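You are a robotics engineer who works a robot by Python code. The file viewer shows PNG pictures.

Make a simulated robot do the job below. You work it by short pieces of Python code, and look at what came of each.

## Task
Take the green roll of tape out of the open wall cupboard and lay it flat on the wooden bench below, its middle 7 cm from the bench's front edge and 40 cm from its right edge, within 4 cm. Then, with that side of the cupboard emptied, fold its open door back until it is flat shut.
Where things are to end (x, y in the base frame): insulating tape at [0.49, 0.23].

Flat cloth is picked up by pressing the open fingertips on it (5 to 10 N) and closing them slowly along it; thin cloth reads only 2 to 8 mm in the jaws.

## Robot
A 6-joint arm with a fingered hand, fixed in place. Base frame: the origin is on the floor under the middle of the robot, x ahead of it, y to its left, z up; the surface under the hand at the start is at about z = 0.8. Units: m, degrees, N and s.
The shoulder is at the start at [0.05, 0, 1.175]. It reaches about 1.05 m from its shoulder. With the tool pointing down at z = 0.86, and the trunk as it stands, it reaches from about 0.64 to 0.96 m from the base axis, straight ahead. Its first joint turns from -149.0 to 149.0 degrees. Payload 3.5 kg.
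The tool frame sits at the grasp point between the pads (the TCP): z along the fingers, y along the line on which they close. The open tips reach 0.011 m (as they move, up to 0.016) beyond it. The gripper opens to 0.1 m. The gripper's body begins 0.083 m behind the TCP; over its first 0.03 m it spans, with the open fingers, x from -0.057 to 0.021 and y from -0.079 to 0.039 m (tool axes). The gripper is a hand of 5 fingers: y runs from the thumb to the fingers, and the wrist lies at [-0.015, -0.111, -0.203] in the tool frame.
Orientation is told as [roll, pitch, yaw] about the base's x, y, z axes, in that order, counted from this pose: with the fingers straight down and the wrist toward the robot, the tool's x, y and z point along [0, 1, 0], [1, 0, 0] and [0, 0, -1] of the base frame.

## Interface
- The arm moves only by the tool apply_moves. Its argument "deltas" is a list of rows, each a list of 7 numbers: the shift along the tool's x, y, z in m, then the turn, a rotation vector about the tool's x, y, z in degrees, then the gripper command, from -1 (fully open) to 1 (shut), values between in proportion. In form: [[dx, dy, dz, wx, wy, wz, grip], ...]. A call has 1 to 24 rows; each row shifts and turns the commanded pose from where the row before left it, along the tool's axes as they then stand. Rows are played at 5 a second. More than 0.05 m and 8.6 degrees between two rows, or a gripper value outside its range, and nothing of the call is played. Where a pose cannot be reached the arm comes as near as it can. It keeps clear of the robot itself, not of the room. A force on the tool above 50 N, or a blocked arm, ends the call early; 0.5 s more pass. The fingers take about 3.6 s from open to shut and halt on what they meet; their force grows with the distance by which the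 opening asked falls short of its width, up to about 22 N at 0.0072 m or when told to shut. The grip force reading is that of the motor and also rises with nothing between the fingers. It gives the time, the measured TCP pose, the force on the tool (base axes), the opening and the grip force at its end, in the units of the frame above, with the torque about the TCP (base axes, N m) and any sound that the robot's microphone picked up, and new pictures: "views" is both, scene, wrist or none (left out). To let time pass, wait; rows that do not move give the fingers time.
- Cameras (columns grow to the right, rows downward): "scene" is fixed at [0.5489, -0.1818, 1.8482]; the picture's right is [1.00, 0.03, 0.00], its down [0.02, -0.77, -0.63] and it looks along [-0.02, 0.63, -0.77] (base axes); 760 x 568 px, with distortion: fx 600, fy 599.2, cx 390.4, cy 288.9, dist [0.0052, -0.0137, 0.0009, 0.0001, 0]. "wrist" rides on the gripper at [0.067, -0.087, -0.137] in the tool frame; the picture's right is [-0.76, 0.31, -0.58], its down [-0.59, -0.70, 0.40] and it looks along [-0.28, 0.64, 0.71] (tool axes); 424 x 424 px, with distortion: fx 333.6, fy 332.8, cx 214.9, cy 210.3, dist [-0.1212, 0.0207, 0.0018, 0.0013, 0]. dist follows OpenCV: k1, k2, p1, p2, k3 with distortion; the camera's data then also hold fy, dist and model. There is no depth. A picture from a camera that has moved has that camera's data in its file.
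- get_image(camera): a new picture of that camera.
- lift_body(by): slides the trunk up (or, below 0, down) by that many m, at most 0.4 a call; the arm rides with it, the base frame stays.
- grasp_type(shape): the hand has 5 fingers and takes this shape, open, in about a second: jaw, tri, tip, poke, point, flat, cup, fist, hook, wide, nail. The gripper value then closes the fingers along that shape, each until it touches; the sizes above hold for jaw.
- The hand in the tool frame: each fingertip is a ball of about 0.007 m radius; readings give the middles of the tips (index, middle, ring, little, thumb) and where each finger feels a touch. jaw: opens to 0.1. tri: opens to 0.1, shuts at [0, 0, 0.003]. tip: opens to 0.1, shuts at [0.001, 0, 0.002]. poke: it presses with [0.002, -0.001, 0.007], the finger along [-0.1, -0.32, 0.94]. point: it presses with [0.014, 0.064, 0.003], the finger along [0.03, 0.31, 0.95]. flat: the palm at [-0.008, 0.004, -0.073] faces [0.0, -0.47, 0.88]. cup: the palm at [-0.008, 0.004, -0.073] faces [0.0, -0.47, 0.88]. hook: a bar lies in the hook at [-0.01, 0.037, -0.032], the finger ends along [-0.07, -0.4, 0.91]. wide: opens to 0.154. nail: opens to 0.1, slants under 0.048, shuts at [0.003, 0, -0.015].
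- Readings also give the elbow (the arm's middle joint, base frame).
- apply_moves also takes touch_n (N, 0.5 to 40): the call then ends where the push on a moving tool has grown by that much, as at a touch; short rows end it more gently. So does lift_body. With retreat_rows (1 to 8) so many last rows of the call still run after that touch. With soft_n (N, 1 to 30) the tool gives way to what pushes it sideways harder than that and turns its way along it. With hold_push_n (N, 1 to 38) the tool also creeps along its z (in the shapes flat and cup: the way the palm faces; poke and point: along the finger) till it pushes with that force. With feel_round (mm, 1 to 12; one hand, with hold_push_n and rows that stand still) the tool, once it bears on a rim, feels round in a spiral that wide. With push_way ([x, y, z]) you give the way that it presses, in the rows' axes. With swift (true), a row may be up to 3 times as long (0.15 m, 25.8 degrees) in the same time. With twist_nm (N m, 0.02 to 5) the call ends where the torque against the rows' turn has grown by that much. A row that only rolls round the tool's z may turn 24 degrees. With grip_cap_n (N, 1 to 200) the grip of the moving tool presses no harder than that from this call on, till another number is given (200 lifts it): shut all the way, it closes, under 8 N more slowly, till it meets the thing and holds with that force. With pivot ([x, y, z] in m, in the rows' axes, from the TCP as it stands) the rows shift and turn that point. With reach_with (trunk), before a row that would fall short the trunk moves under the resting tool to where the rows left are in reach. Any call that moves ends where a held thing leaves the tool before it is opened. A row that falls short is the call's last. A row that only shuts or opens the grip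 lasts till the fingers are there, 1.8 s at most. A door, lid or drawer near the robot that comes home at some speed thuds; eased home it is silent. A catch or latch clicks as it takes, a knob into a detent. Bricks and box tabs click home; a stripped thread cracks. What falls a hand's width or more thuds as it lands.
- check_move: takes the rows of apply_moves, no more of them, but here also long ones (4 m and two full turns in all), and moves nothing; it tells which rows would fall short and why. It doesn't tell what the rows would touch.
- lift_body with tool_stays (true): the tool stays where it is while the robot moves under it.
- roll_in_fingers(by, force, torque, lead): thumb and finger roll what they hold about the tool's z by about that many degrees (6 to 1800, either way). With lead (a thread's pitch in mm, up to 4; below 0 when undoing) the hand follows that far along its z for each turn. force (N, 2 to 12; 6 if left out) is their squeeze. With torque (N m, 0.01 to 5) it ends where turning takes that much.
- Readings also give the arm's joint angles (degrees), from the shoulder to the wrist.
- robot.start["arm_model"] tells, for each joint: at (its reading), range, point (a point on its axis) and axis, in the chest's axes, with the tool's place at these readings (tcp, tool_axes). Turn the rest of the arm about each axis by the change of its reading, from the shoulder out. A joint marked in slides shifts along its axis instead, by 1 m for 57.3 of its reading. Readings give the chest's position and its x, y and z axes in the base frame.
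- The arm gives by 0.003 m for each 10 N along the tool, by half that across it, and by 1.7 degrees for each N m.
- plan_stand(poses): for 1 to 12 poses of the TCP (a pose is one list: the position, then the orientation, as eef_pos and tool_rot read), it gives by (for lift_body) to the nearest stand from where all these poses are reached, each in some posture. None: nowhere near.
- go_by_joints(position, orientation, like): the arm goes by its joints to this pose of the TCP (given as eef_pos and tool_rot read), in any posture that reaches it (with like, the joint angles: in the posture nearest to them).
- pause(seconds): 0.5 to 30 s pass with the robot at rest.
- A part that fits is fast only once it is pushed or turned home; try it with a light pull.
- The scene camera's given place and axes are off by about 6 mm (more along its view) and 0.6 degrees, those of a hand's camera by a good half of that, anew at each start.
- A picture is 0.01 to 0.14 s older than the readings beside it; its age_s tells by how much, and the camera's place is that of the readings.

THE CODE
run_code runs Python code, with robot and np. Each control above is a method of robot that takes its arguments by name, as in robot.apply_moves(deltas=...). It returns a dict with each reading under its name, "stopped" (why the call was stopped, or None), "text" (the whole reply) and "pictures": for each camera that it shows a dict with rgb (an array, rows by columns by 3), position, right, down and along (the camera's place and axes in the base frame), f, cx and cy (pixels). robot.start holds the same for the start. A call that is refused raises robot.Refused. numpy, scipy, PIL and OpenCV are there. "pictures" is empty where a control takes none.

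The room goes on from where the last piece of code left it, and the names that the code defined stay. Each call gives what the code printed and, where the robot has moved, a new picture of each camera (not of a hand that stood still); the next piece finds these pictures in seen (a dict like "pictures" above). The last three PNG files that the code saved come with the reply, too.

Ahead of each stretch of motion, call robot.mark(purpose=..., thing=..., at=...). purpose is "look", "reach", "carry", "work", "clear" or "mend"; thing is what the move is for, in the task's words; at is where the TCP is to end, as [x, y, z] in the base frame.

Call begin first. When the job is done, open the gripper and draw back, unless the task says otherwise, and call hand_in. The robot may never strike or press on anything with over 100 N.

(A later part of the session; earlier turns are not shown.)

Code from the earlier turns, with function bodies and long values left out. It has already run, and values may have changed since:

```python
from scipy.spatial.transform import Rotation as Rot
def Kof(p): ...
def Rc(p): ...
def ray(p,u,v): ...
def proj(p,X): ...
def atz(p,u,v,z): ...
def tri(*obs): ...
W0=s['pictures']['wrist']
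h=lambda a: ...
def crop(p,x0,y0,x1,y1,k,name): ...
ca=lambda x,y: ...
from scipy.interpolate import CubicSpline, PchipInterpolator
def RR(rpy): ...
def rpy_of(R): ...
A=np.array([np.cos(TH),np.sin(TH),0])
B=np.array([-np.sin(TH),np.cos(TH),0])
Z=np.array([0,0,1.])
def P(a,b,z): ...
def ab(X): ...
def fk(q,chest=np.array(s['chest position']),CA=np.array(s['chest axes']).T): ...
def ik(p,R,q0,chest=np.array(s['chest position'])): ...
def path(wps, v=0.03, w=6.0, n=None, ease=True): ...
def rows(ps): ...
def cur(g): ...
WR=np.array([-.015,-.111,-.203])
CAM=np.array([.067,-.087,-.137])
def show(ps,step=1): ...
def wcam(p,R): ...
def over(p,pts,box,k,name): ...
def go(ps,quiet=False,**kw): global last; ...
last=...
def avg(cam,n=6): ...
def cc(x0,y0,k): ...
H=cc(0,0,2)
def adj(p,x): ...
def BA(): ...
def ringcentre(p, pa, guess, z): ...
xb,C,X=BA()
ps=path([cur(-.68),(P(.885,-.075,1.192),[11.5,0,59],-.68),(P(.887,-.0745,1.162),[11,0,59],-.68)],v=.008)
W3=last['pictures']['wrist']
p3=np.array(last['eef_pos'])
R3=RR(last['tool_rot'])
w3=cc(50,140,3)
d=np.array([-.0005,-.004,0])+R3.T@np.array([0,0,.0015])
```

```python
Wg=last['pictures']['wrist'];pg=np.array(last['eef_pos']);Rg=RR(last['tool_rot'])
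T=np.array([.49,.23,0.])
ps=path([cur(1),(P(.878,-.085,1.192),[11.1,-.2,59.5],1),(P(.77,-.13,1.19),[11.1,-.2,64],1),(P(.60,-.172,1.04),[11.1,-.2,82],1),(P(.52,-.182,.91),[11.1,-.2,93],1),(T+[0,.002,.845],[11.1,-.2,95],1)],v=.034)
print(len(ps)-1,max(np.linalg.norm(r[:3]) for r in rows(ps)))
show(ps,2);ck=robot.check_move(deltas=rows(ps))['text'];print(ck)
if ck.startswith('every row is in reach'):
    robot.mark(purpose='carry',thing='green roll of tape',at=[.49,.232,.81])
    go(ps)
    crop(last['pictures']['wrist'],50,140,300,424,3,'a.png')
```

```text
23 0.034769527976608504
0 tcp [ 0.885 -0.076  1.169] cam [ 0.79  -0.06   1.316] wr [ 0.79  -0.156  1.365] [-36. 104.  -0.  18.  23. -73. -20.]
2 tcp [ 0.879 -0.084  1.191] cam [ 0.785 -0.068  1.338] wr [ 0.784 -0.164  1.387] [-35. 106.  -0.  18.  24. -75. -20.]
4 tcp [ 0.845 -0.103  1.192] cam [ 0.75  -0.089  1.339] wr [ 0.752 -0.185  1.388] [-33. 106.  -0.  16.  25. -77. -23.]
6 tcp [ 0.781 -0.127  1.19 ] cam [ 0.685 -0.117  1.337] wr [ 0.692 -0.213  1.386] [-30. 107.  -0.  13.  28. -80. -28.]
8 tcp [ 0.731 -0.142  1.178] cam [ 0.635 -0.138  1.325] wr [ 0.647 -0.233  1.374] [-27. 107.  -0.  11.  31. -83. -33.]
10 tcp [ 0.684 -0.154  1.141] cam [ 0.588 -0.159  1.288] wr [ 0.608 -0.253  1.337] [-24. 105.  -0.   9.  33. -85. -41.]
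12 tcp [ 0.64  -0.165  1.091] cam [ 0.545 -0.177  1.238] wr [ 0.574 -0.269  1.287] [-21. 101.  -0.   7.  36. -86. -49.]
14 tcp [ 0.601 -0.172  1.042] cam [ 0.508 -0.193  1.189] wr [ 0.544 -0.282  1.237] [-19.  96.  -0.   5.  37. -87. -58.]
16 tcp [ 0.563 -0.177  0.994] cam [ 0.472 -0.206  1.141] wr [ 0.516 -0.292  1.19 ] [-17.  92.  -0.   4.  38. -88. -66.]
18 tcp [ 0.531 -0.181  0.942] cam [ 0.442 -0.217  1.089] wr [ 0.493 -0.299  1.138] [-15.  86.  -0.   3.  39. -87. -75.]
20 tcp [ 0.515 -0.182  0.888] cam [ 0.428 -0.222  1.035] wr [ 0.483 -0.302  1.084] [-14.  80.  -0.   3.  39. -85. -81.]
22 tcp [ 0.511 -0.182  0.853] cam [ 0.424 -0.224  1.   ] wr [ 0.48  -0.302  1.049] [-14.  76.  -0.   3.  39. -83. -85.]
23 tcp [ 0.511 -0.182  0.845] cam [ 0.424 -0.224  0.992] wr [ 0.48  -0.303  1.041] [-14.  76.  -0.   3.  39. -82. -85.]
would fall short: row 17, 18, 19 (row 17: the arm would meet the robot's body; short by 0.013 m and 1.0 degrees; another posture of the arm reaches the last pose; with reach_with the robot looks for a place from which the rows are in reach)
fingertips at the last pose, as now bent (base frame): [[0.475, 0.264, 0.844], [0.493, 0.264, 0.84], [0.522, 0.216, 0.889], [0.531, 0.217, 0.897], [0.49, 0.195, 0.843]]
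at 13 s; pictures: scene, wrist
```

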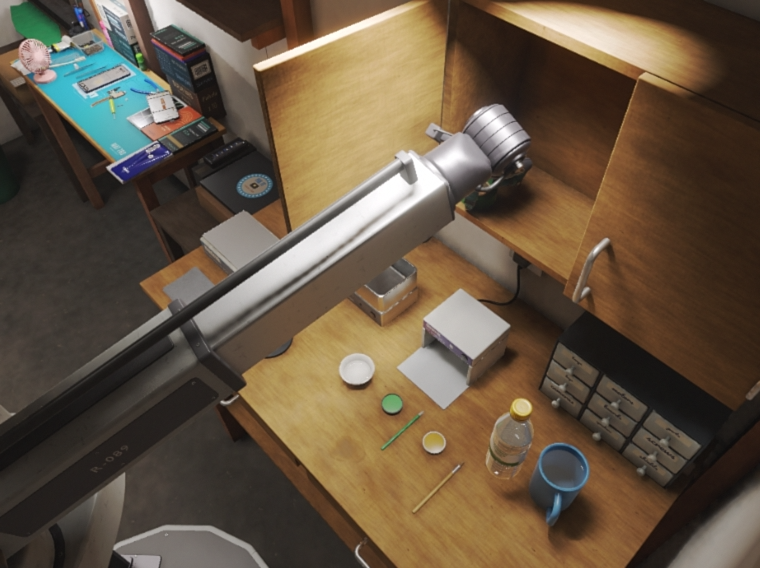

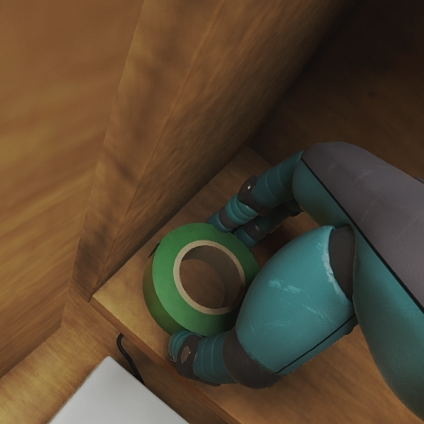

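```python
def carry(y,am,a2,zend=.845):
    return path([cur(1),(P(.878,-.085,1.192),[11.1,-.2,59.5],1),(P(.775,-.13,1.185),[11.1,-.2,64],1),(P(am,-.168,1.04),[11.1,-.2,64+(y-64)*.6],1),(P(a2,-.181,.92),[11.1,-.2,y-2],1),(T+[0,.002,zend],[11.1,-.2,y],1)],v=.034,n=23)
for y in (95,105,115):
    for am,a2 in [(.63,.54),(.66,.56)]:
        ps=carry(y,am,a2);ps.append((T+[0,.002,.805],ps[-1][1],1))
        print(y,am,a2,robot.check_move(deltas=rows(ps))['text'].split('\n')[0])
```

```text
95 0.63 0.54 would fall short: row 17, 18 (row 17: the arm would meet the robot's body; short by 0.014 m and 1.0 degrees; another posture of the arm reaches the last pose; with reach_with the robot looks for a place from which the rows are in reach)
95 0.66 0.56 every row is in reach
105 0.63 0.54 would fall short: row 15, 16, 17, 18, 19, 20, 21 (row 15: the arm would meet the robot's body; short by 0.029 m and 3.0 degrees; another posture of the arm reaches the last pose; with reach_with the robot looks for a place from which the rows are in reach)
105 0.66 0.56 would fall short: row 14, 15, 16, 17, 18, 19, 20, 21 (row 14: the arm would meet the robot's body; short by 0.009 m and 1.0 degrees; another posture of the arm reaches the last pose; with reach_with the robot looks for a place from which the rows are in reach)
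115 0.63 0.54 would fall short: row 13, 14, 15, 16, 17, 18, 19, 20, 21 (row 13: the arm would meet the robot's body; short by 0.012 m and 2.0 degrees; another posture of the arm reaches the last pose; with reach_with the robot looks for a place from which the rows are in reach)
115 0.66 0.56 would fall short: row 13, 14, 15, 16, 17, 18, 19, 20, 21 (row 13: the arm would meet the robot's body; short by 0.021 m and 3.0 degrees; another posture of the arm reaches the last pose; with reach_with the robot looks for a place from which the rows are in reach)
at 13 s; pictures: scene, wrist
```

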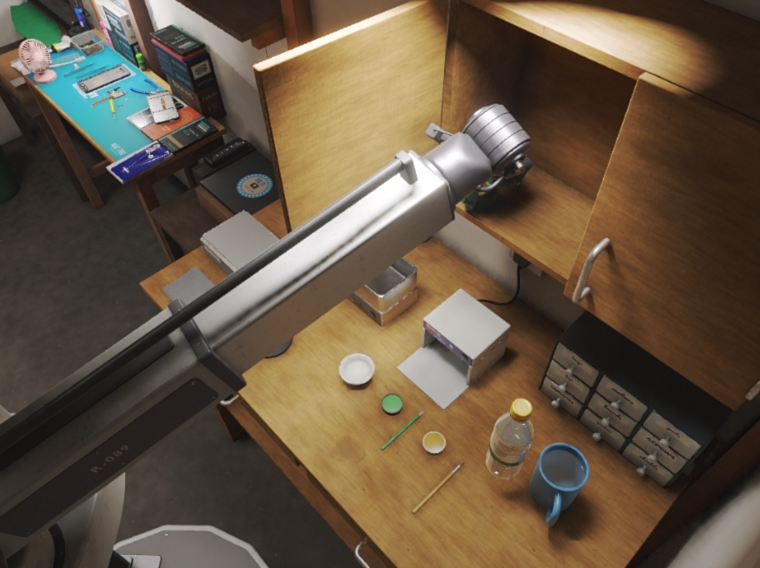

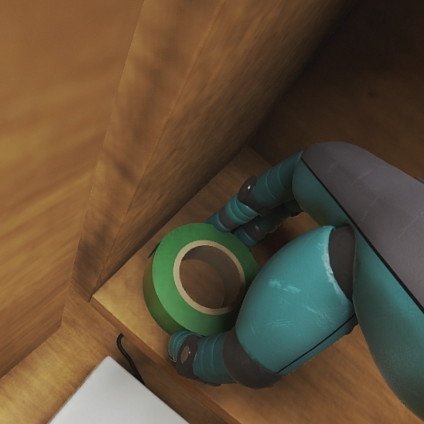

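```python
ps=path([cur(1),(P(.878,-.085,1.192),[11.1,-.2,59.5],1),(P(.775,-.13,1.185),[11.1,-.2,62],1),(P(.645,-.165,1.04),[11.1,-.2,73],1),(P(.55,-.18,.92),[11.1,-.2,84],1),(T+[0,.001,.845],[11.1,-.2,90],1)],v=.034,n=23)
show(ps,3)
ck=robot.check_move(deltas=rows(ps+[(T+[0,.001,.803],ps[-1][1],1)]))['text'];print(ck)
if ck.startswith('every row is in reach'):
    robot.mark(purpose='carry',thing='green roll of tape',at=[.49,.231,.81])
    go(ps)
    crop(last['pictures']['wrist'],50,140,300,424,3,'a.png')
    crop(last['pictures']['scene'],280,340,500,560,4,'b.png')
```

```text
0 tcp [ 0.885 -0.076  1.169] cam [ 0.79  -0.06   1.316] wr [ 0.79  -0.156  1.365] [-36. 104.  -0.  18.  23. -73. -20.]
3 tcp [ 0.869 -0.091  1.192] cam [ 0.775 -0.076  1.339] wr [ 0.775 -0.172  1.388] [-35. 106.   0.  17.  24. -76. -21.]
6 tcp [ 0.785 -0.127  1.186] cam [ 0.689 -0.114  1.333] wr [ 0.693 -0.21   1.382] [-30. 107.   0.  13.  27. -79. -26.]
9 tcp [ 0.721 -0.147  1.148] cam [ 0.625 -0.14   1.295] wr [ 0.635 -0.236  1.343] [-26. 105.   0.  10.  30. -81. -34.]
12 tcp [ 0.666 -0.161  1.068] cam [ 0.57  -0.163  1.215] wr [ 0.589 -0.258  1.264] [-23.  99.   0.   7.  34. -80. -44.]
15 tcp [ 0.61  -0.171  0.999] cam [ 0.515 -0.184  1.146] wr [ 0.543 -0.276  1.195] [-20.  92.   0.   5.  37. -80. -56.]
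18 tcp [ 0.557 -0.179  0.93 ] cam [ 0.464 -0.202  1.077] wr [ 0.502 -0.291  1.126] [-16.  85.   0.   3.  39. -80. -68.]
21 tcp [ 0.519 -0.183  0.865] cam [ 0.429 -0.214  1.012] wr [ 0.475 -0.299  1.06 ] [-14.  77.   0.   2.  39. -79. -79.]
23 tcp [ 0.51  -0.183  0.845] cam [ 0.42  -0.217  0.992] wr [ 0.469 -0.3    1.041] [-14.  75.   0.   2.  39. -79. -82.]
every row is in reach
fingertips at the last pose, as now bent (base frame): [[0.478, 0.264, 0.802], [0.496, 0.262, 0.798], [0.52, 0.212, 0.847], [0.53, 0.213, 0.854], [0.487, 0.194, 0.801]]
time_s: 18.0
eef_pos: [0.4877, 0.2315, 0.8464]
tool_rot: [11.4, -0.2, 89.9]
wrist_force: [-0.5, -0.8, -1.0]
ft_torque: [0.01, -0.01, 0.02]
width: 0.0539
grip_force: 10.1
shape: tri
fingertips: [[0.0086, 0.0337, 0.0037], [-0.0092, 0.0312, 0.0043], [-0.0228, -0.0183, -0.0557], [-0.032, -0.0167, -0.0623], [0.0001, -0.0365, 0.0027]]
touch: [[0.008, 0.0284, 0.0014], [-0.0067, 0.0267, 0.0036], -, -, [0.001, -0.0322, 0.0036]]
joint angles: [-13.5, 75.3, 0.0, 2.5, 39.6, -79.3, -81.6]
elbow: [0.4473, 0.0932, 1.0659]
joints allow a turn about the tool's z of: [20.0, -70.0]
trunk travel left (down, up): [-0.67, 0.04]
chest position: [-0.0003, 0.0015, 1.1741]
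chest axes: [[1.0, 0.0, 0.0008], [0.0, 1.0, -0.001], [-0.0008, 0.001, 1.0]]
at 18 s; pictures: scene, wrist, a.png, b.png
```

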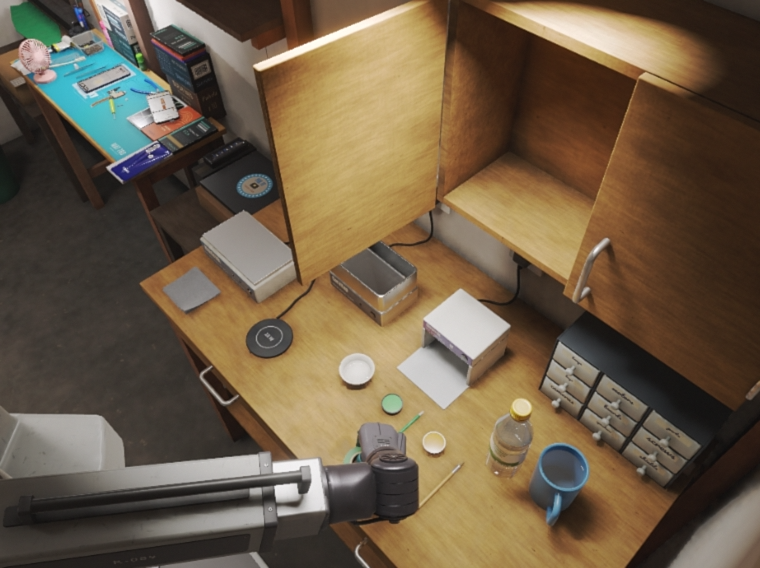

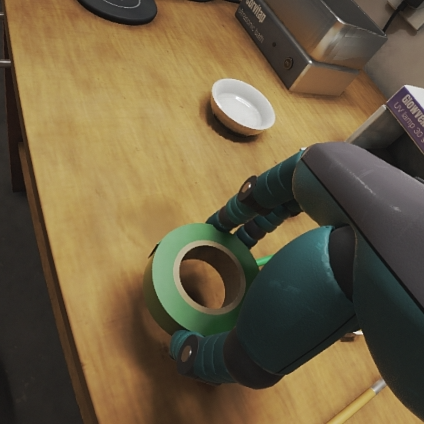

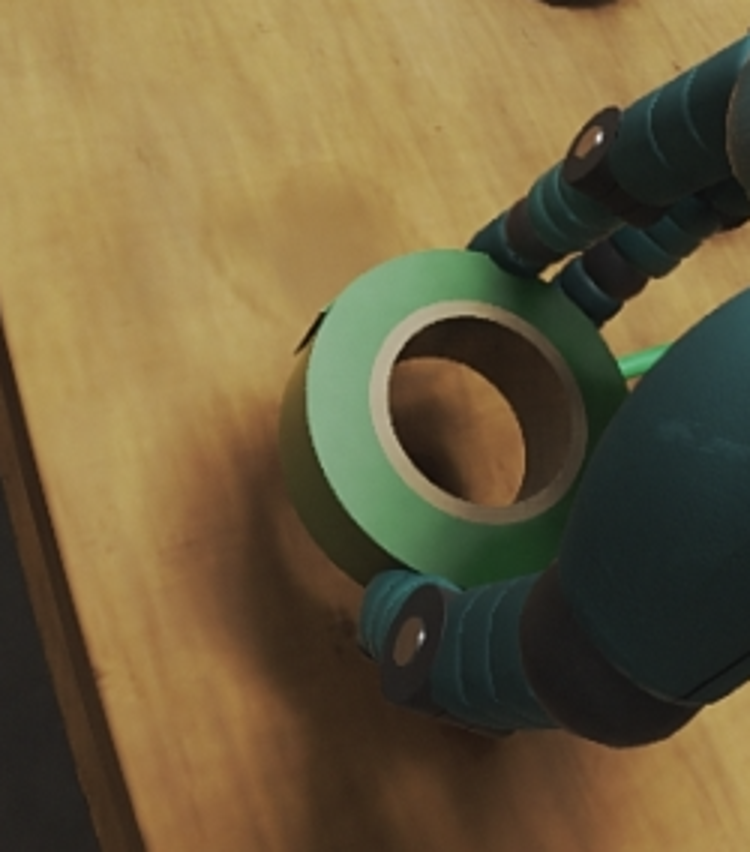

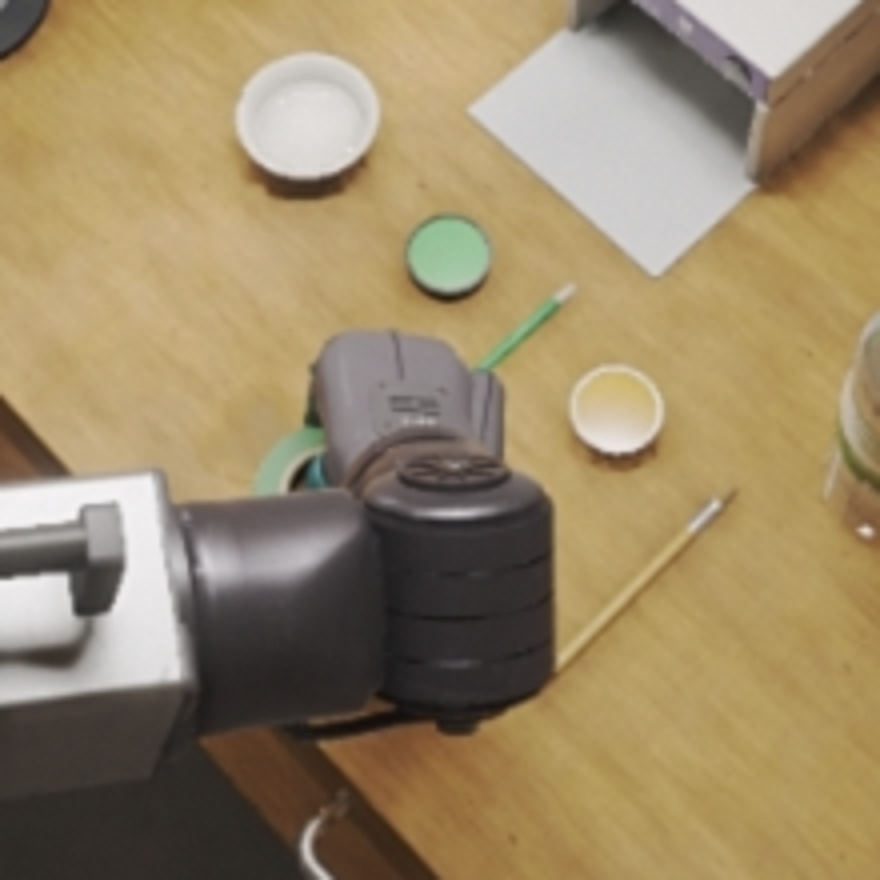

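```python
W4=adj(last['pictures']['wrist'],xb[6:12])
print('front edge a',[ab(atz(W4,*w3(*u),.797)) for u in[(0,305),(148,850)]],'target',ab(T))
p=np.array(last['eef_pos']);R=RR(last['tool_rot'])
ps=[(p,R,1)]+[(np.array([.489,.232,z]),RR([11.1,-.2,90]),1) for z in(.836,.826,.820,.817,.814,.812,.810,.808,.806,.804,.802)]
robot.mark(purpose='carry',thing='green roll of tape',at=[.489,.232,.811])
go(ps,touch_n=2.5)
crop(last['pictures']['wrist'],50,140,300,424,3,'a.png')
```

```text
front edge a [array([ 0.4417, -0.1195,  0.797 ]), array([ 0.4414, -0.2263,  0.797 ])] target [ 0.5091 -0.1838  0.    ]
time_s: 20.3
eef_pos: [0.4898, 0.23, 0.8152]
tool_rot: [10.9, -0.1, 89.9]
wrist_force: [0.2, 1.2, 1.0]
ft_torque: [0.03, 0.04, 0.02]
width: 0.0538
grip_force: 10.4
shape: tri
fingertips: [[0.0086, 0.0337, 0.0037], [-0.0087, 0.0321, 0.0043], [-0.0228, -0.0183, -0.0557], [-0.032, -0.0167, -0.0623], [0.0001, -0.0365, 0.0027]]
touch: [[0.0077, 0.028, 0.0015], [-0.007, 0.0269, 0.0038], -, -, [0.0008, -0.0306, 0.0042]]
joint angles: [-13.5, 72.0, 0.0, 3.1, 39.9, -76.4, -84.1]
elbow: [0.4497, 0.0955, 1.0386]
joints allow a turn about the tool's z of: [20.0, -70.0]
trunk travel left (down, up): [-0.67, 0.04]
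chest position: [-0.0004, 0.0015, 1.1741]
chest axes: [[1.0, 0.0, 0.0009], [0.0, 1.0, -0.001], [-0.0009, 0.001, 1.0]]
stopped in row 7: the force on the tool changed by as much as was asked; the commanded pose now lies on the row's line, as far along as the tool got
at 20 s; pictures: scene, wrist, a.png
```

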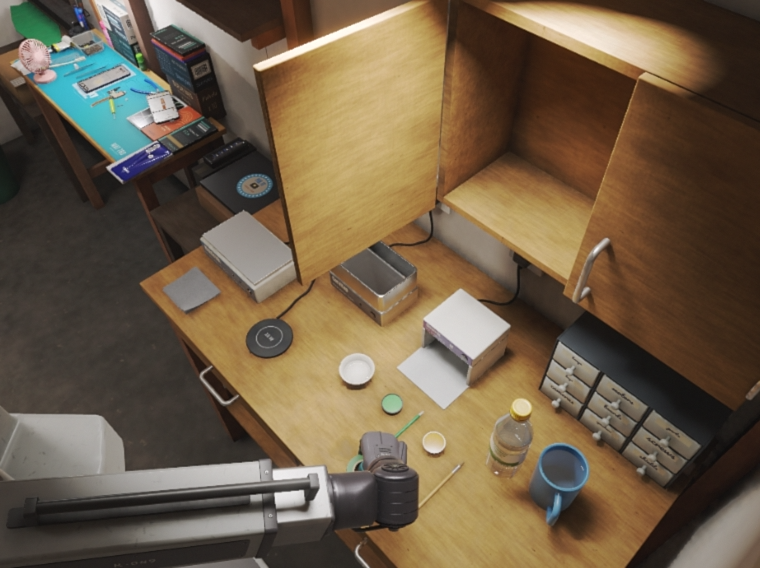

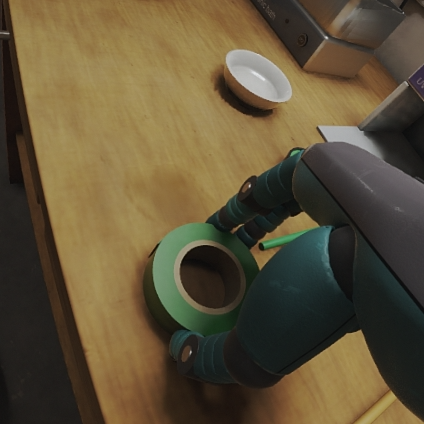

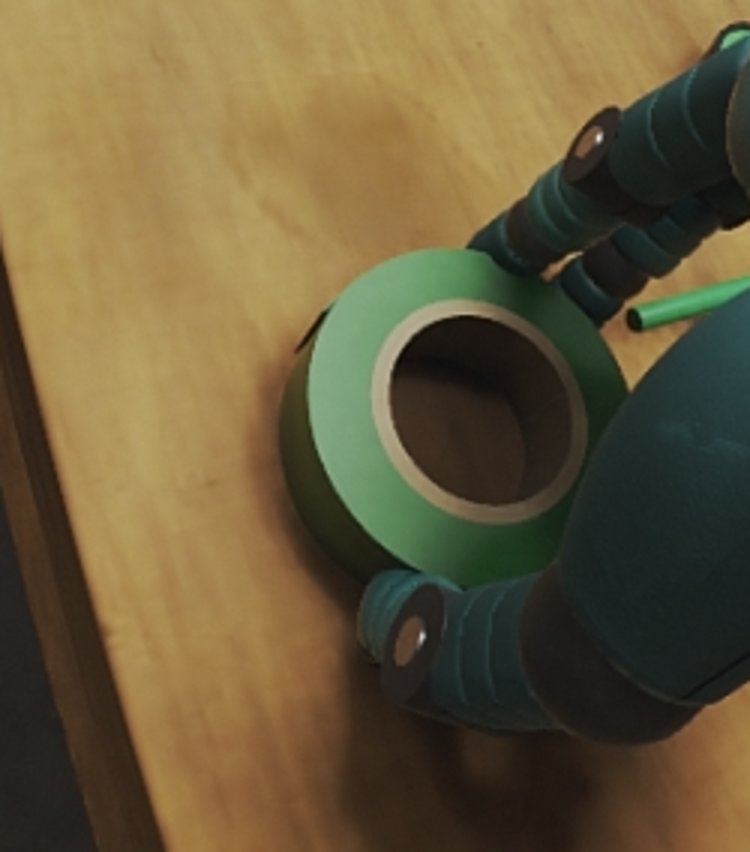

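```python
def onplane(p,uv,X0,n):
    o,d=ray(p,*uv);return o+d*((X0-o)@n)/(d@n)
HG=P(.822,-.020,0)
def doorax(phi):
    f=np.radians(phi);return -np.sin(f)*A-np.cos(f)*B, -np.cos(f)*A+np.sin(f)*B   # along, outward
t95,n95=doorax(95)
for u in[(115,510),(72,572)]:
    q=onplane(C['W0'],H(*u),HG,n95);print('handle',ab(q),(q-HG)@t95)
for u in[(1215,483),(1175,583),(1127,587),(1277,158)]: print('right door',ab(onplane(C['S'],H(*u),HG,A)))
SPH=[((.008,.048,.002),.009),((-.009,.049,.004),.009),((0,-.05,.003),.01),((0,-.055,-.03),.013),((0,-.045,-.07),.022),((.012,.048,-.04),.012),((-.009,.048,-.04),.012),((-.03,.022,-.025),.015),((-.046,.018,-.035),.015),((.004,.015,-.085),.024),((-.036,.012,-.085),.024),((-.015,-.03,-.11),.043),((-.015,-.07,-.15),.045),(tuple(WR),.058),(tuple(CAM),.015),((.075,-.106,-.158),.015)]
SC=np.array([c for c,r in SPH]);SR=np.array([r for c,r in SPH])
def boxd(Q,lo,hi): return np.linalg.norm(np.maximum(0,np.maximum(np.array(lo)-Q,Q-np.array(hi))),axis=1)
def clear(p,R,phi=95):
    Q=p+SC@R.T;t,n=doorax(phi);D=np.stack([(Q-HG)@t,(Q-HG)@n,Q[:,2]],1);Qa=ab(Q)
    return dict(door=(boxd(D,[0,-.016,1.137],[.27,0,1.5])-SR).min(),handle=(boxd(D,[.22,0,1.16],[.25,.042,1.29])-SR).min(),
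      bath=(boxd(Qa,[.745,.025,.8],[.88,.2,.91])-SR).min(),low=(boxd(Qa,[.59,-.27,.8],[.68,.02,.825])-SR).min(),bottle=(boxd(Qa,[.66,-.39,.8],[.74,-.31,1.02])-SR).min(),rh=(boxd(Qa,[.78,-.34,1.16],[.83,-.31,1.29])-SR).min())
def report(ps,phis=None):
    L=[clear(p,R,95 if phis is None else phis[i]) for i,(p,R,g) in enumerate(ps)]
    print({k:(round(float(min(l[k] for l in L)),3),int(np.argmin([l[k] for l in L]))) for k in L[0]})
    rs=np.array(rows(ps));print(len(rs),np.linalg.norm(rs[:,:3],axis=1).max(),np.linalg.norm(rs[:,3:6],axis=1).max())
TIP=np.array([-.0093,.0475,.004]);G=-.64
def push(phi,gap=0,r=.215,z=1.355):
    t,n=doorax(phi);rpy=[0,-28,45-phi*55/95];R=RR(rpy)
    return HG+t*r+n*(.008+gap)+Z*z-R@TIP,rpy,G
pre=push(95,.03)
print(ab(pre[0]))
wA=[cur(G),(P(.512,-.183,.85),[10,-1,88],G),(P(.60,-.165,.865),[4,-4,52],G),(P(.625,-.06,.895),[0,-15,20],G),(P(.59,.075,1.0),[0,-24,8],G),(P(.565,.112,1.18),[0,-28,0],G),pre]
ps=path(wA,v=.042,w=7.5)
show(ps,2);report(ps)
phis=np.linspace(95,0,20);pp=[(p,RR(r),g) for p,r,g in map(push,phis)];report(pp,phis)
q=np.array([-70,120,0,4,-50,-90,60.])
for f,(p,R,g) in zip(phis,pp):
    q=ik(p,R,q);print(round(f),q.round(1))
```

```text
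handle [0.5872 0.0005 1.2825] 0.23566523798642142
handle [0.5858 0.0007 1.1897] 0.23709134796316872
right door [ 0.822  -0.3309  1.2817]
right door [ 0.822  -0.3311  1.178 ]
right door [ 0.822  -0.2988  1.1439]
right door [ 0.822  -0.2979  1.5002]
[0.5936 0.0778 1.3362]
0 tcp [ 0.509 -0.184  0.815] cam [ 0.419 -0.217  0.962] wr [ 0.468 -0.3    1.012] [-14.  72.  -0.   3.  40. -76. -84.]
2 tcp [ 0.511 -0.183  0.843] cam [ 0.418 -0.215  0.989] wr [ 0.464 -0.299  1.039] [-13.  75.   0.   2.  40. -77. -82.]
4 tcp [ 0.522 -0.182  0.855] cam [ 0.423 -0.204  0.998] wr [ 0.46  -0.291  1.05 ] [-14.  76.   0.   2.  41. -74. -78.]
6 tcp [ 0.557 -0.177  0.86 ] cam [ 0.451 -0.173  1.   ] wr [ 0.467 -0.265  1.054] [-17.  76.   0.   1.  40. -62. -67.]
8 tcp [ 0.593 -0.168  0.863] cam [ 0.489 -0.132  0.999] wr [ 0.479 -0.223  1.057] [-22.  76.   0.   1.  34. -48. -50.]
10 tcp [ 0.61  -0.149  0.87 ] cam [ 0.511 -0.085  1.001] wr [ 0.477 -0.168  1.06 ] [-28.  76.  -0.  -0.  20. -36. -26.]
12 tcp [ 0.621 -0.106  0.881] cam [ 0.532 -0.013  1.   ] wr [ 0.475 -0.083  1.06 ] [-39.  75.  -0.  -1. -14. -29.  19.]
14 tcp [ 0.625 -0.056  0.897] cam [0.545 0.057 1.006] wr [0.473 0.    1.063] [-50.  76.  -0.  -2. -43. -36.  57.]
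16 tcp [0.613 0.009 0.933] cam [0.539 0.133 1.032] wr [0.458 0.086 1.086] [-61.  79.  -0.  -2. -55. -49.  75.]
18 tcp [0.594 0.067 0.986] cam [0.524 0.2   1.077] wr [0.437 0.162 1.128] [-71.  84.  -0.  -2. -60. -63.  81.]
20 tcp [0.58  0.092 1.048] cam [0.517 0.231 1.133] wr [0.426 0.2   1.183] [-76.  91.  -0.  -1. -61. -74.  80.]
22 tcp [0.568 0.108 1.124] cam [0.51  0.252 1.205] wr [0.417 0.227 1.253] [-80. 100.  -0.  -1. -63. -83.  76.]
24 tcp [0.565 0.111 1.199] cam [0.516 0.26  1.279] wr [0.42  0.24  1.326] [-81. 108.  -0.   1. -64. -90.  70.]
26 tcp [0.575 0.101 1.267] cam [0.536 0.252 1.347] wr [0.439 0.24  1.394] [-79. 114.  -0.   3. -65. -95.  66.]
28 tcp [0.586 0.087 1.314] cam [0.556 0.24  1.394] wr [0.459 0.233 1.441] [-77. 118.  -0.   5. -66. -98.  63.]
30 tcp [0.594 0.078 1.336] cam [0.568 0.232 1.416] wr [0.47  0.228 1.463] [-76. 120.  -0.   6. -66. -99.  61.]
{'door': (0.028, 30), 'handle': (0.01, 26), 'bath': (0.093, 16), 'low': (0.021, 0), 'bottle': (0.089, 8), 'rh': (0.266, 9)}
30 0.04282407516887782 7.862431336876337
{'door': (-0.002, 19), 'handle': (0.035, 0), 'bath': (0.428, 0), 'low': (0.475, 10), 'bottle': (0.292, 19), 'rh': (0.079, 19)}
19 0.019967820603385388 2.8947368421052766
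95 [-73.2 120.5   0.    5.1 -65.1 -97.1  59.5]
90 [-71.1 121.7   0.    4.1 -62.8 -93.7  56.6]
85 [-68.5 122.8   0.    3.1 -60.  -90.2  53.4]
80 [-65.6 123.7   0.    2.3 -56.7 -86.6  50.1]
75 [-62.4 124.6   0.    1.7 -52.9 -82.9  46.4]
70 [-58.9 125.2   0.    1.2 -48.6 -79.2  42.5]
65 [-55.2 125.7   0.    0.9 -43.9 -75.6  38.4]
60 [-51.4 125.8   0.    0.8 -38.8 -72.2  34. ]
55 [-47.6 125.8   0.    0.8 -33.3 -68.9  29.4]
50 [-43.9 125.4   0.    1.1 -27.6 -66.   24.6]
45 [-40.4 124.9   0.    1.4 -21.8 -63.3  19.7]
40 [-37.3 124.2   0.    2.  -16.  -61.   14.6]
35 [-34.5 123.4   0.    2.6 -10.3 -59.1   9.5]
30 [-32.  122.4   0.    3.4  -4.7 -57.6   4.4]
25 [-29.9 121.4   0.    4.3   0.7 -56.4  -0.6]
20 [-28.1 120.4   0.    5.2   5.8 -55.6  -5.5]
15 [-26.7 119.4   0.    6.2  10.6 -55.2 -10.2]
10 [-25.6 118.4   0.    7.3  15.1 -55.  -14.6]
5 [-24.7 117.4   0.    8.4  19.2 -55.1 -18.8]
0 [-24.1 116.5   0.    9.6  23.1 -55.3 -22.8]
at 20 s; pictures: none, as the robot has not moved
```

```python
SH=np.array([.0511,0,1.1743])
def sph(p,rpy):
    w=p+RR(rpy)@WR-SH;d=np.linalg.norm(w);return [np.degrees(np.arctan2(w[1],w[0])),np.degrees(np.arcsin(w[2]/d)),d,*rpy]
def unsph(x):
    az,el=np.radians(x[:2]);R=RR(x[3:6]);return SH+x[2]*np.array([np.cos(el)*np.cos(az),np.cos(el)*np.sin(az),np.sin(el)])-R@WR,R,G
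def resample(fine,n,v=.04,w=7.):
    d=[max(np.linalg.norm(b[0]-a[0])/v,np.linalg.norm(b[0]+b[1]@WR-a[0]-a[1]@WR)/v/1.1,np.degrees(Rot.from_matrix(a[1].T@b[1]).magnitude())/w) for a,b in zip(fine[:-1],fine[1:])]
    t=np.r_[0,np.cumsum(d)];um=(np.arange(n)+.5)/n;sp=np.minimum(1,np.minimum(um,1-um)/.12+.2);u=np.r_[0,np.cumsum(sp)]/sp.sum()
    return [fine[int(np.argmin(abs(t-x*t[-1])))] for x in u]
pre=push(95,.025)
K=np.array([sph(*cur(G)[:2]),sph(P(.510,-.184,.85),[10.5,-.5,89]),[26,-13.3,.503,3,-5,47],[50,-13,.498,0,-15,20],[73,-5,.503,0,-24,7],[84,15,.535,0,-28,-4],[81.5,27,.57,0,-28,-9],sph(*pre[:2])])
tk=np.array([0,1.2,7,12,17,22,25.2,26.8]);f=PchipInterpolator(tk,K)
ps1=resample([unsph(x) for x in f(np.linspace(0,17,900))],20);ps2=resample([unsph(x) for x in f(np.linspace(17,26.8,600))],14)
full=ps1+ps2[1:];show(full,2);report(full)
print(robot.check_move(deltas=rows(ps1))['text']);print(robot.check_move(deltas=rows(ps1[::2]+ps2[1:]))['text'])
print(robot.check_move(deltas=rows(ps1[::4]+ps2[2::3]+pp[::2]+[pp[-1]]))['text'])
```

```text
0 tcp [ 0.509 -0.184  0.815] cam [ 0.419 -0.217  0.962] wr [ 0.468 -0.3    1.012] [-14.  72.  -0.   3.  40. -76. -84.]
2 tcp [ 0.514 -0.183  0.853] cam [ 0.42  -0.212  0.998] wr [ 0.464 -0.296  1.049] [-14.  76.  -0.   2.  40. -77. -80.]
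4 tcp [ 0.553 -0.176  0.859] cam [ 0.449 -0.181  1.   ] wr [ 0.472 -0.271  1.054] [-17.  76.  -0.   2.  40. -65. -70.]
6 tcp [ 0.588 -0.174  0.862] cam [ 0.482 -0.151  1.   ] wr [ 0.483 -0.243  1.056] [-20.  77.  -0.   1.  37. -54. -57.]
8 tcp [ 0.619 -0.169  0.866] cam [ 0.516 -0.119  0.999] wr [ 0.495 -0.207  1.058] [-25.  77.  -0.   1.  29. -43. -40.]
10 tcp [ 0.648 -0.144  0.873] cam [ 0.552 -0.069  1.   ] wr [ 0.511 -0.149  1.06 ] [-32.  77.  -0.   1.  11. -33. -13.]
12 tcp [ 0.667 -0.098  0.884] cam [ 0.58  -0.002  1.002] wr [ 0.521 -0.07   1.061] [-41.  77.  -0.   1. -19. -31.  25.]
14 tcp [ 0.671 -0.045  0.895] cam [0.591 0.066 1.005] wr [0.519 0.009 1.062] [-50.  77.  -0.   1. -42. -37.  56.]
16 tcp [0.664 0.013 0.92 ] cam [0.589 0.135 1.022] wr [0.509 0.087 1.076] [-60.  79.  -0.   1. -53. -47.  72.]
18 tcp [0.648 0.069 0.959] cam [0.578 0.2   1.053] wr [0.492 0.16  1.105] [-68.  82.  -0.   1. -59. -59.  80.]
20 tcp [0.633 0.098 0.99 ] cam [0.567 0.234 1.08 ] wr [0.479 0.199 1.13 ] [-73.  85.  -0.   1. -61. -67.  83.]
22 tcp [0.619 0.12  1.028] cam [0.559 0.26  1.114] wr [0.467 0.231 1.164] [-77.  89.  -0.   2. -62. -74.  83.]
24 tcp [0.601 0.141 1.083] cam [0.548 0.287 1.166] wr [0.454 0.263 1.214] [-81.  94.  -0.   2. -63. -83.  81.]
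26 tcp [0.585 0.153 1.141] cam [0.538 0.302 1.222] wr [0.443 0.284 1.269] [-83. 100.  -0.   3. -64. -90.  79.]
28 tcp [0.574 0.15  1.202] cam [0.534 0.301 1.282] wr [0.438 0.288 1.329] [-84. 107.  -0.   3. -66. -96.  74.]
30 tcp [0.57  0.136 1.262] cam [0.536 0.289 1.342] wr [0.44  0.28  1.389] [ -83.  113.   -0.    4.  -67. -100.   69.]
32 tcp [0.574 0.11  1.316] cam [0.546 0.263 1.396] wr [0.449 0.258 1.443] [ -80.  118.   -0.    5.  -68. -101.   64.]
34 tcp [0.593 0.073 1.336] cam [0.567 0.227 1.416] wr [0.47  0.223 1.463] [-76. 120.  -0.   6. -66. -99.  61.]
{'door': (0.023, 34), 'handle': (0.037, 31), 'bath': (0.044, 16), 'low': (0.021, 0), 'bottle': (0.082, 8), 'rh': (0.251, 10)}
34 0.03611989101297665 6.478898188145956
every row is in reach
fingertips at the last pose, as now bent (base frame): [[0.408, 0.531, 0.999], [0.41, 0.513, 0.998], [0.341, 0.49, 1.031], [0.341, 0.481, 1.039], [0.345, 0.514, 0.971]]
every row is in reach
fingertips at the last pose, as now bent (base frame): [[0.4, 0.475, 1.347], [0.396, 0.458, 1.346], [0.322, 0.456, 1.375], [0.319, 0.448, 1.382], [0.337, 0.477, 1.315]]
every row is in reach
fingertips at the last pose, as now bent (base frame): [[0.72, 0.415, 1.347], [0.732, 0.402, 1.346], [0.69, 0.34, 1.374], [0.696, 0.333, 1.381], [0.682, 0.364, 1.315]]
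at 20 s; pictures: scene, wrist
```

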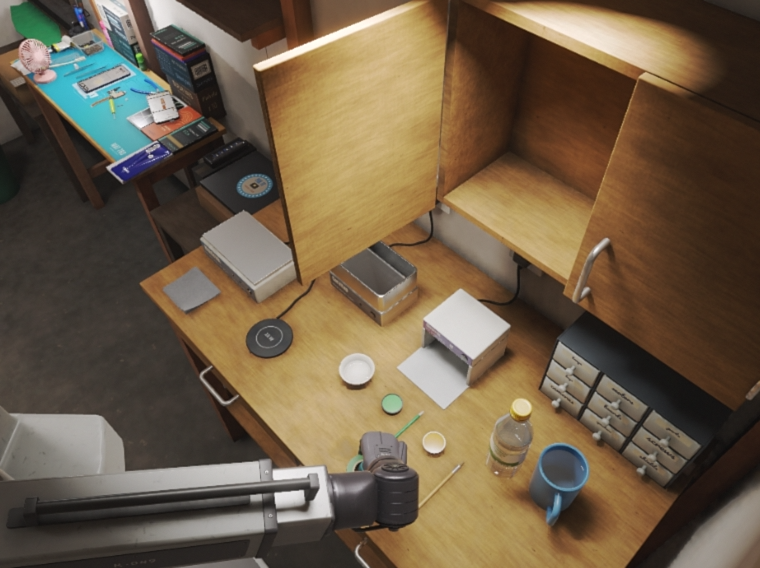

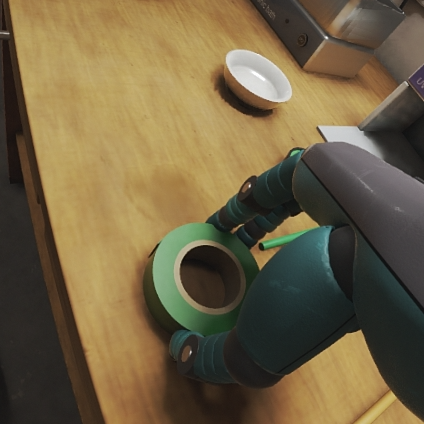

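```python
robot.mark(purpose='clear',thing='green roll of tape',at=list(map(float,ps1[2][0])))
p=np.array(last['eef_pos']);R=RR(last['tool_rot'])
up=[(p,R,G),(p+[0,0,.008],R,G),(p+[0,0,.024],R,G),(p+[.001,.001,.042],ps1[2][1],G)]
go([[0,0,0,0,0,0,G]]+rows(up))
```

```text
time_s: 23.3
eef_pos: [0.4902, 0.2328, 0.8557]
tool_rot: [10.3, -1.1, 87.6]
wrist_force: [0.5, 0.9, -0.2]
ft_torque: [0.01, -0.03, 0.03]
width: 0.0777
grip_force: 0.1
shape: tri
fingertips: [[0.0087, 0.0482, 0.0021], [-0.009, 0.048, 0.0032], [-0.0232, -0.0175, -0.0416], [-0.0325, -0.0153, -0.0488], [-0.0003, -0.0489, 0.0028]]
joint angles: [-13.2, 76.1, 0.0, 2.1, 40.3, -77.7, -80.5]
elbow: [0.4461, 0.093, 1.0732]
joints allow a turn about the tool's z of: [10.0, -70.0]
trunk travel left (down, up): [-0.67, 0.04]
chest position: [-0.0004, 0.0015, 1.1741]
chest axes: [[1.0, 0.0, 0.0008], [0.0, 1.0, -0.001], [-0.0008, 0.001, 1.0]]
at 23 s; pictures: scene, wrist
```

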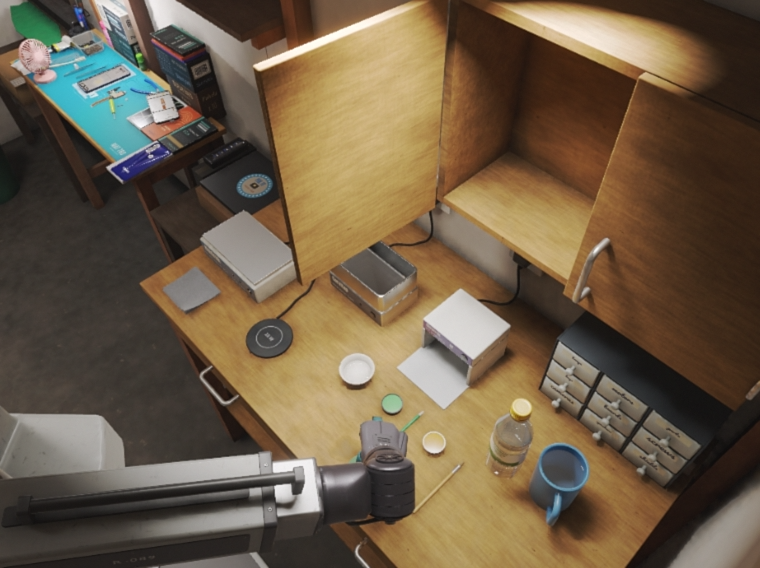

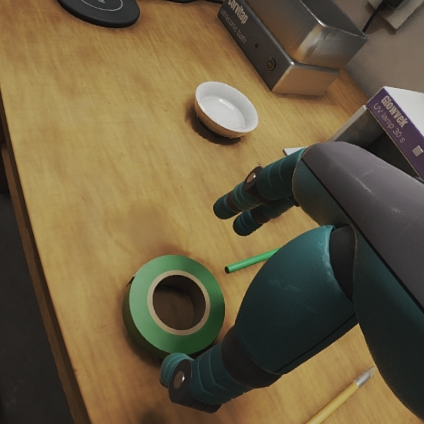

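```python
K2=np.vstack([sph(*cur(G)[:2]),K[2:]]);tk2=np.r_[1.3,tk[2:]];f=PchipInterpolator(tk2,K2)
ps1=resample([unsph(x) for x in f(np.linspace(1.3,21.5,1200))],24)
report(ps1);ck=robot.check_move(deltas=rows(ps1))['text'];print(ck)
if ck.startswith('every row is in reach'):
    robot.mark(purpose='reach',thing='open cupboard door',at=list(map(float,push(95)[0])))
    go(ps1);print(ab(last['eef_pos']),ab(ps1[-1][0]))
```

```text
{'door': (0.024, 12), 'handle': (0.054, 14), 'bath': (0.045, 15), 'low': (0.02, 3), 'bottle': (0.079, 6), 'rh': (0.251, 8)}
24 0.037442430301241336 6.515040508326518
every row is in reach
fingertips at the last pose, as now bent (base frame): [[0.345, 0.527, 1.185], [0.345, 0.509, 1.184], [0.265, 0.499, 1.193], [0.262, 0.49, 1.2], [0.259, 0.523, 1.139]]
time_s: 28.7
eef_pos: [0.3013, 0.5218, 1.1643]
tool_rot: [0.0, -28.1, -2.8]
wrist_force: [-0.1, 0.0, -0.3]
ft_torque: [-0.01, 0.01, 0.0]
width: 0.0778
grip_force: 0.0
shape: tri
fingertips: [[0.0087, 0.0482, 0.0021], [-0.009, 0.048, 0.0032], [-0.0232, -0.0175, -0.0416], [-0.0325, -0.0153, -0.0488], [-0.0003, -0.0489, 0.0028]]
joint angles: [-83.4, 102.8, 0.0, 2.9, -64.9, -92.1, 76.9]
elbow: [0.1011, 0.4171, 1.2695]
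joints allow a turn about the tool's z of: [40.0, -30.0]
trunk travel left (down, up): [-0.67, 0.04]
chest position: [-0.0019, 0.0027, 1.1739]
chest axes: [[1.0, 0.0, 0.0016], [0.0, 1.0, -0.0018], [-0.0016, 0.0018, 1.0]]
[0.582  0.1559 1.1643] [0.5794 0.1545 1.1662]
at 29 s; pictures: scene, wrist
```

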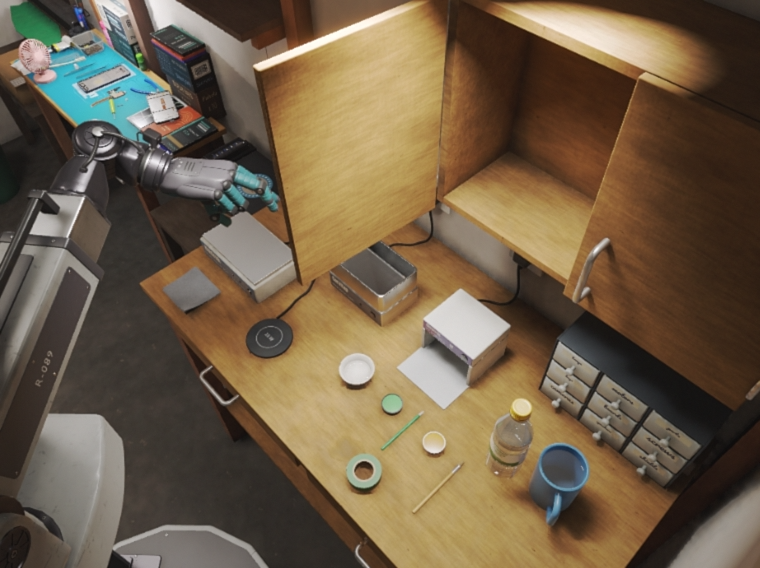

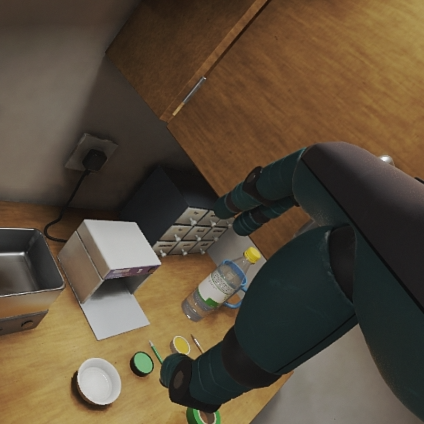

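```python
W5=adj(robot.get_image(camera='wrist')['pictures']['wrist'],xb[6:12])
over(W5,[(HG+Z*z,.002) for z in(1.138,1.17,1.2,1.25,1.3)]+[(P(.839,-.0215,1.138),.001)],(130,0,290,160),6,'a.png')
crop(W0,0,0,100,140,7,'b.png')
print('tape',atz(adj(seen['scene'],xb[:6]),364,469.5,.819))
```

```text
tape [0.4887 0.2245 0.819 ]
at 29 s; pictures: a.png, b.png
```

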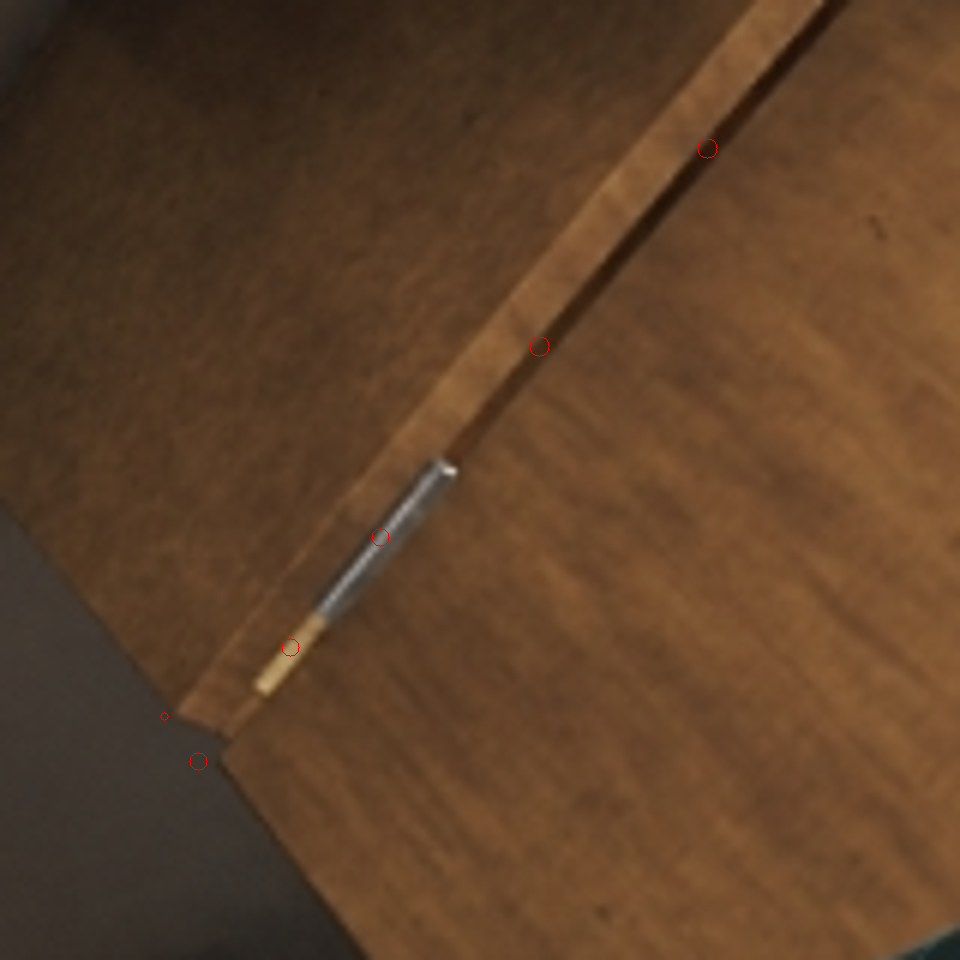

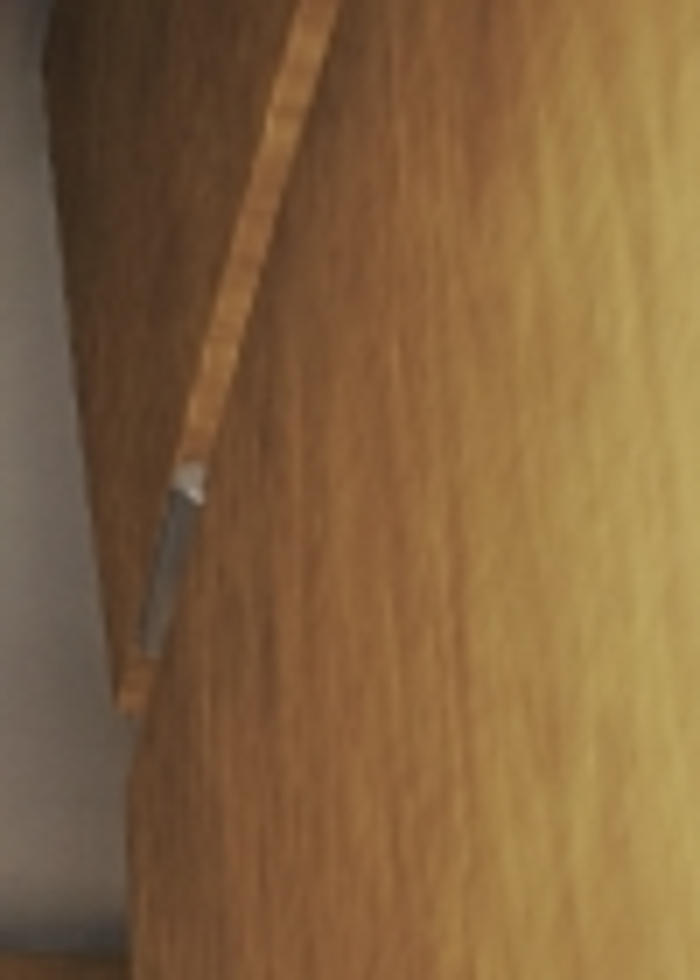

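```python
pre=push(95,.012)
ps2=path([cur(G),(P(.578,.128,1.275),[0,-28,-7],G),(P(.583,.098,1.326),[0,-28,-9.5],G),pre],v=.032)
report(ps2)
arc=lambda fs:[(p,RR(r),g) for p,r,g in map(push,fs)]
ck=robot.check_move(deltas=rows(ps2+arc([95,92,89,86])))['text'];print(ck)
if ck.startswith('every row is in reach'):
    robot.mark(purpose='reach',thing='open cupboard door',at=list(map(float,pre[0])))
    go(ps2,views='none');print(ab(last['eef_pos']),ab(pre[0]))
    if not last['stopped']:
        robot.mark(purpose='work',thing='open cupboard door',at=list(map(float,push(0)[0])))
        go([ps2[-1]]+arc([95,92,89,86]),touch_n=12)
```

```text
{'door': (0.01, 10), 'handle': (0.035, 6), 'bath': (0.288, 0), 'low': (0.347, 0), 'bottle': (0.451, 0), 'rh': (0.366, 10)}
10 0.026791057976816263 1.1783258004794006
every row is in reach
fingertips at the last pose, as now bent (base frame): [[0.448, 0.427, 1.358], [0.447, 0.409, 1.356], [0.368, 0.401, 1.365], [0.364, 0.392, 1.373], [0.362, 0.425, 1.311]]
time_s: 31.2
eef_pos: [0.3756, 0.4616, 1.3366]
tool_rot: [-0.1, -27.8, -10.3]
wrist_force: [-0.3, -1.2, -0.1]
ft_torque: [-0.01, -0.02, 0.01]
width: 0.0778
grip_force: 0.0
shape: tri
fingertips: [[0.0087, 0.0482, 0.0021], [-0.009, 0.048, 0.0032], [-0.0232, -0.0175, -0.0416], [-0.0325, -0.0153, -0.0488], [-0.0003, -0.0489, 0.0028]]
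joint angles: [-74.4, 120.2, 0.0, 5.4, -65.5, -98.3, 60.4]
elbow: [0.1622, 0.3949, 1.413]
joints allow a turn about the tool's z of: [30.0, -110.0]
trunk travel left (down, up): [-0.67, 0.04]
chest position: [-0.0017, 0.0025, 1.1739]
chest axes: [[1.0, 0.0, 0.0015], [0.0, 1.0, -0.0017], [-0.0015, 0.0017, 1.0]]
[0.592  0.0608 1.3366] [0.592  0.0599 1.3362]
time_s: 34.1
eef_pos: [0.4057, 0.4205, 1.3366]
tool_rot: [-0.4, -28.0, -5.3]
wrist_force: [0.6, -0.7, 0.5]
ft_torque: [0.01, 0.01, -0.03]
width: 0.0778
grip_force: 0.0
shape: tri
fingertips: [[0.0087, 0.0482, 0.0021], [-0.009, 0.048, 0.0032], [-0.0232, -0.0175, -0.0416], [-0.0325, -0.0153, -0.0488], [-0.0003, -0.0489, 0.0028]]
joint angles: [-69.0, 122.5, 0.0, 3.3, -60.9, -91.5, 54.1]
elbow: [0.1806, 0.3448, 1.4089]
joints allow a turn about the tool's z of: [40.0, -100.0]
trunk travel left (down, up): [-0.67, 0.04]
chest position: [-0.0017, 0.0024, 1.1739]
chest axes: [[1.0, 0.0, 0.0014], [0.0, 1.0, -0.0016], [-0.0014, 0.0016, 1.0]]
at 34 s; pictures: scene, wrist
```

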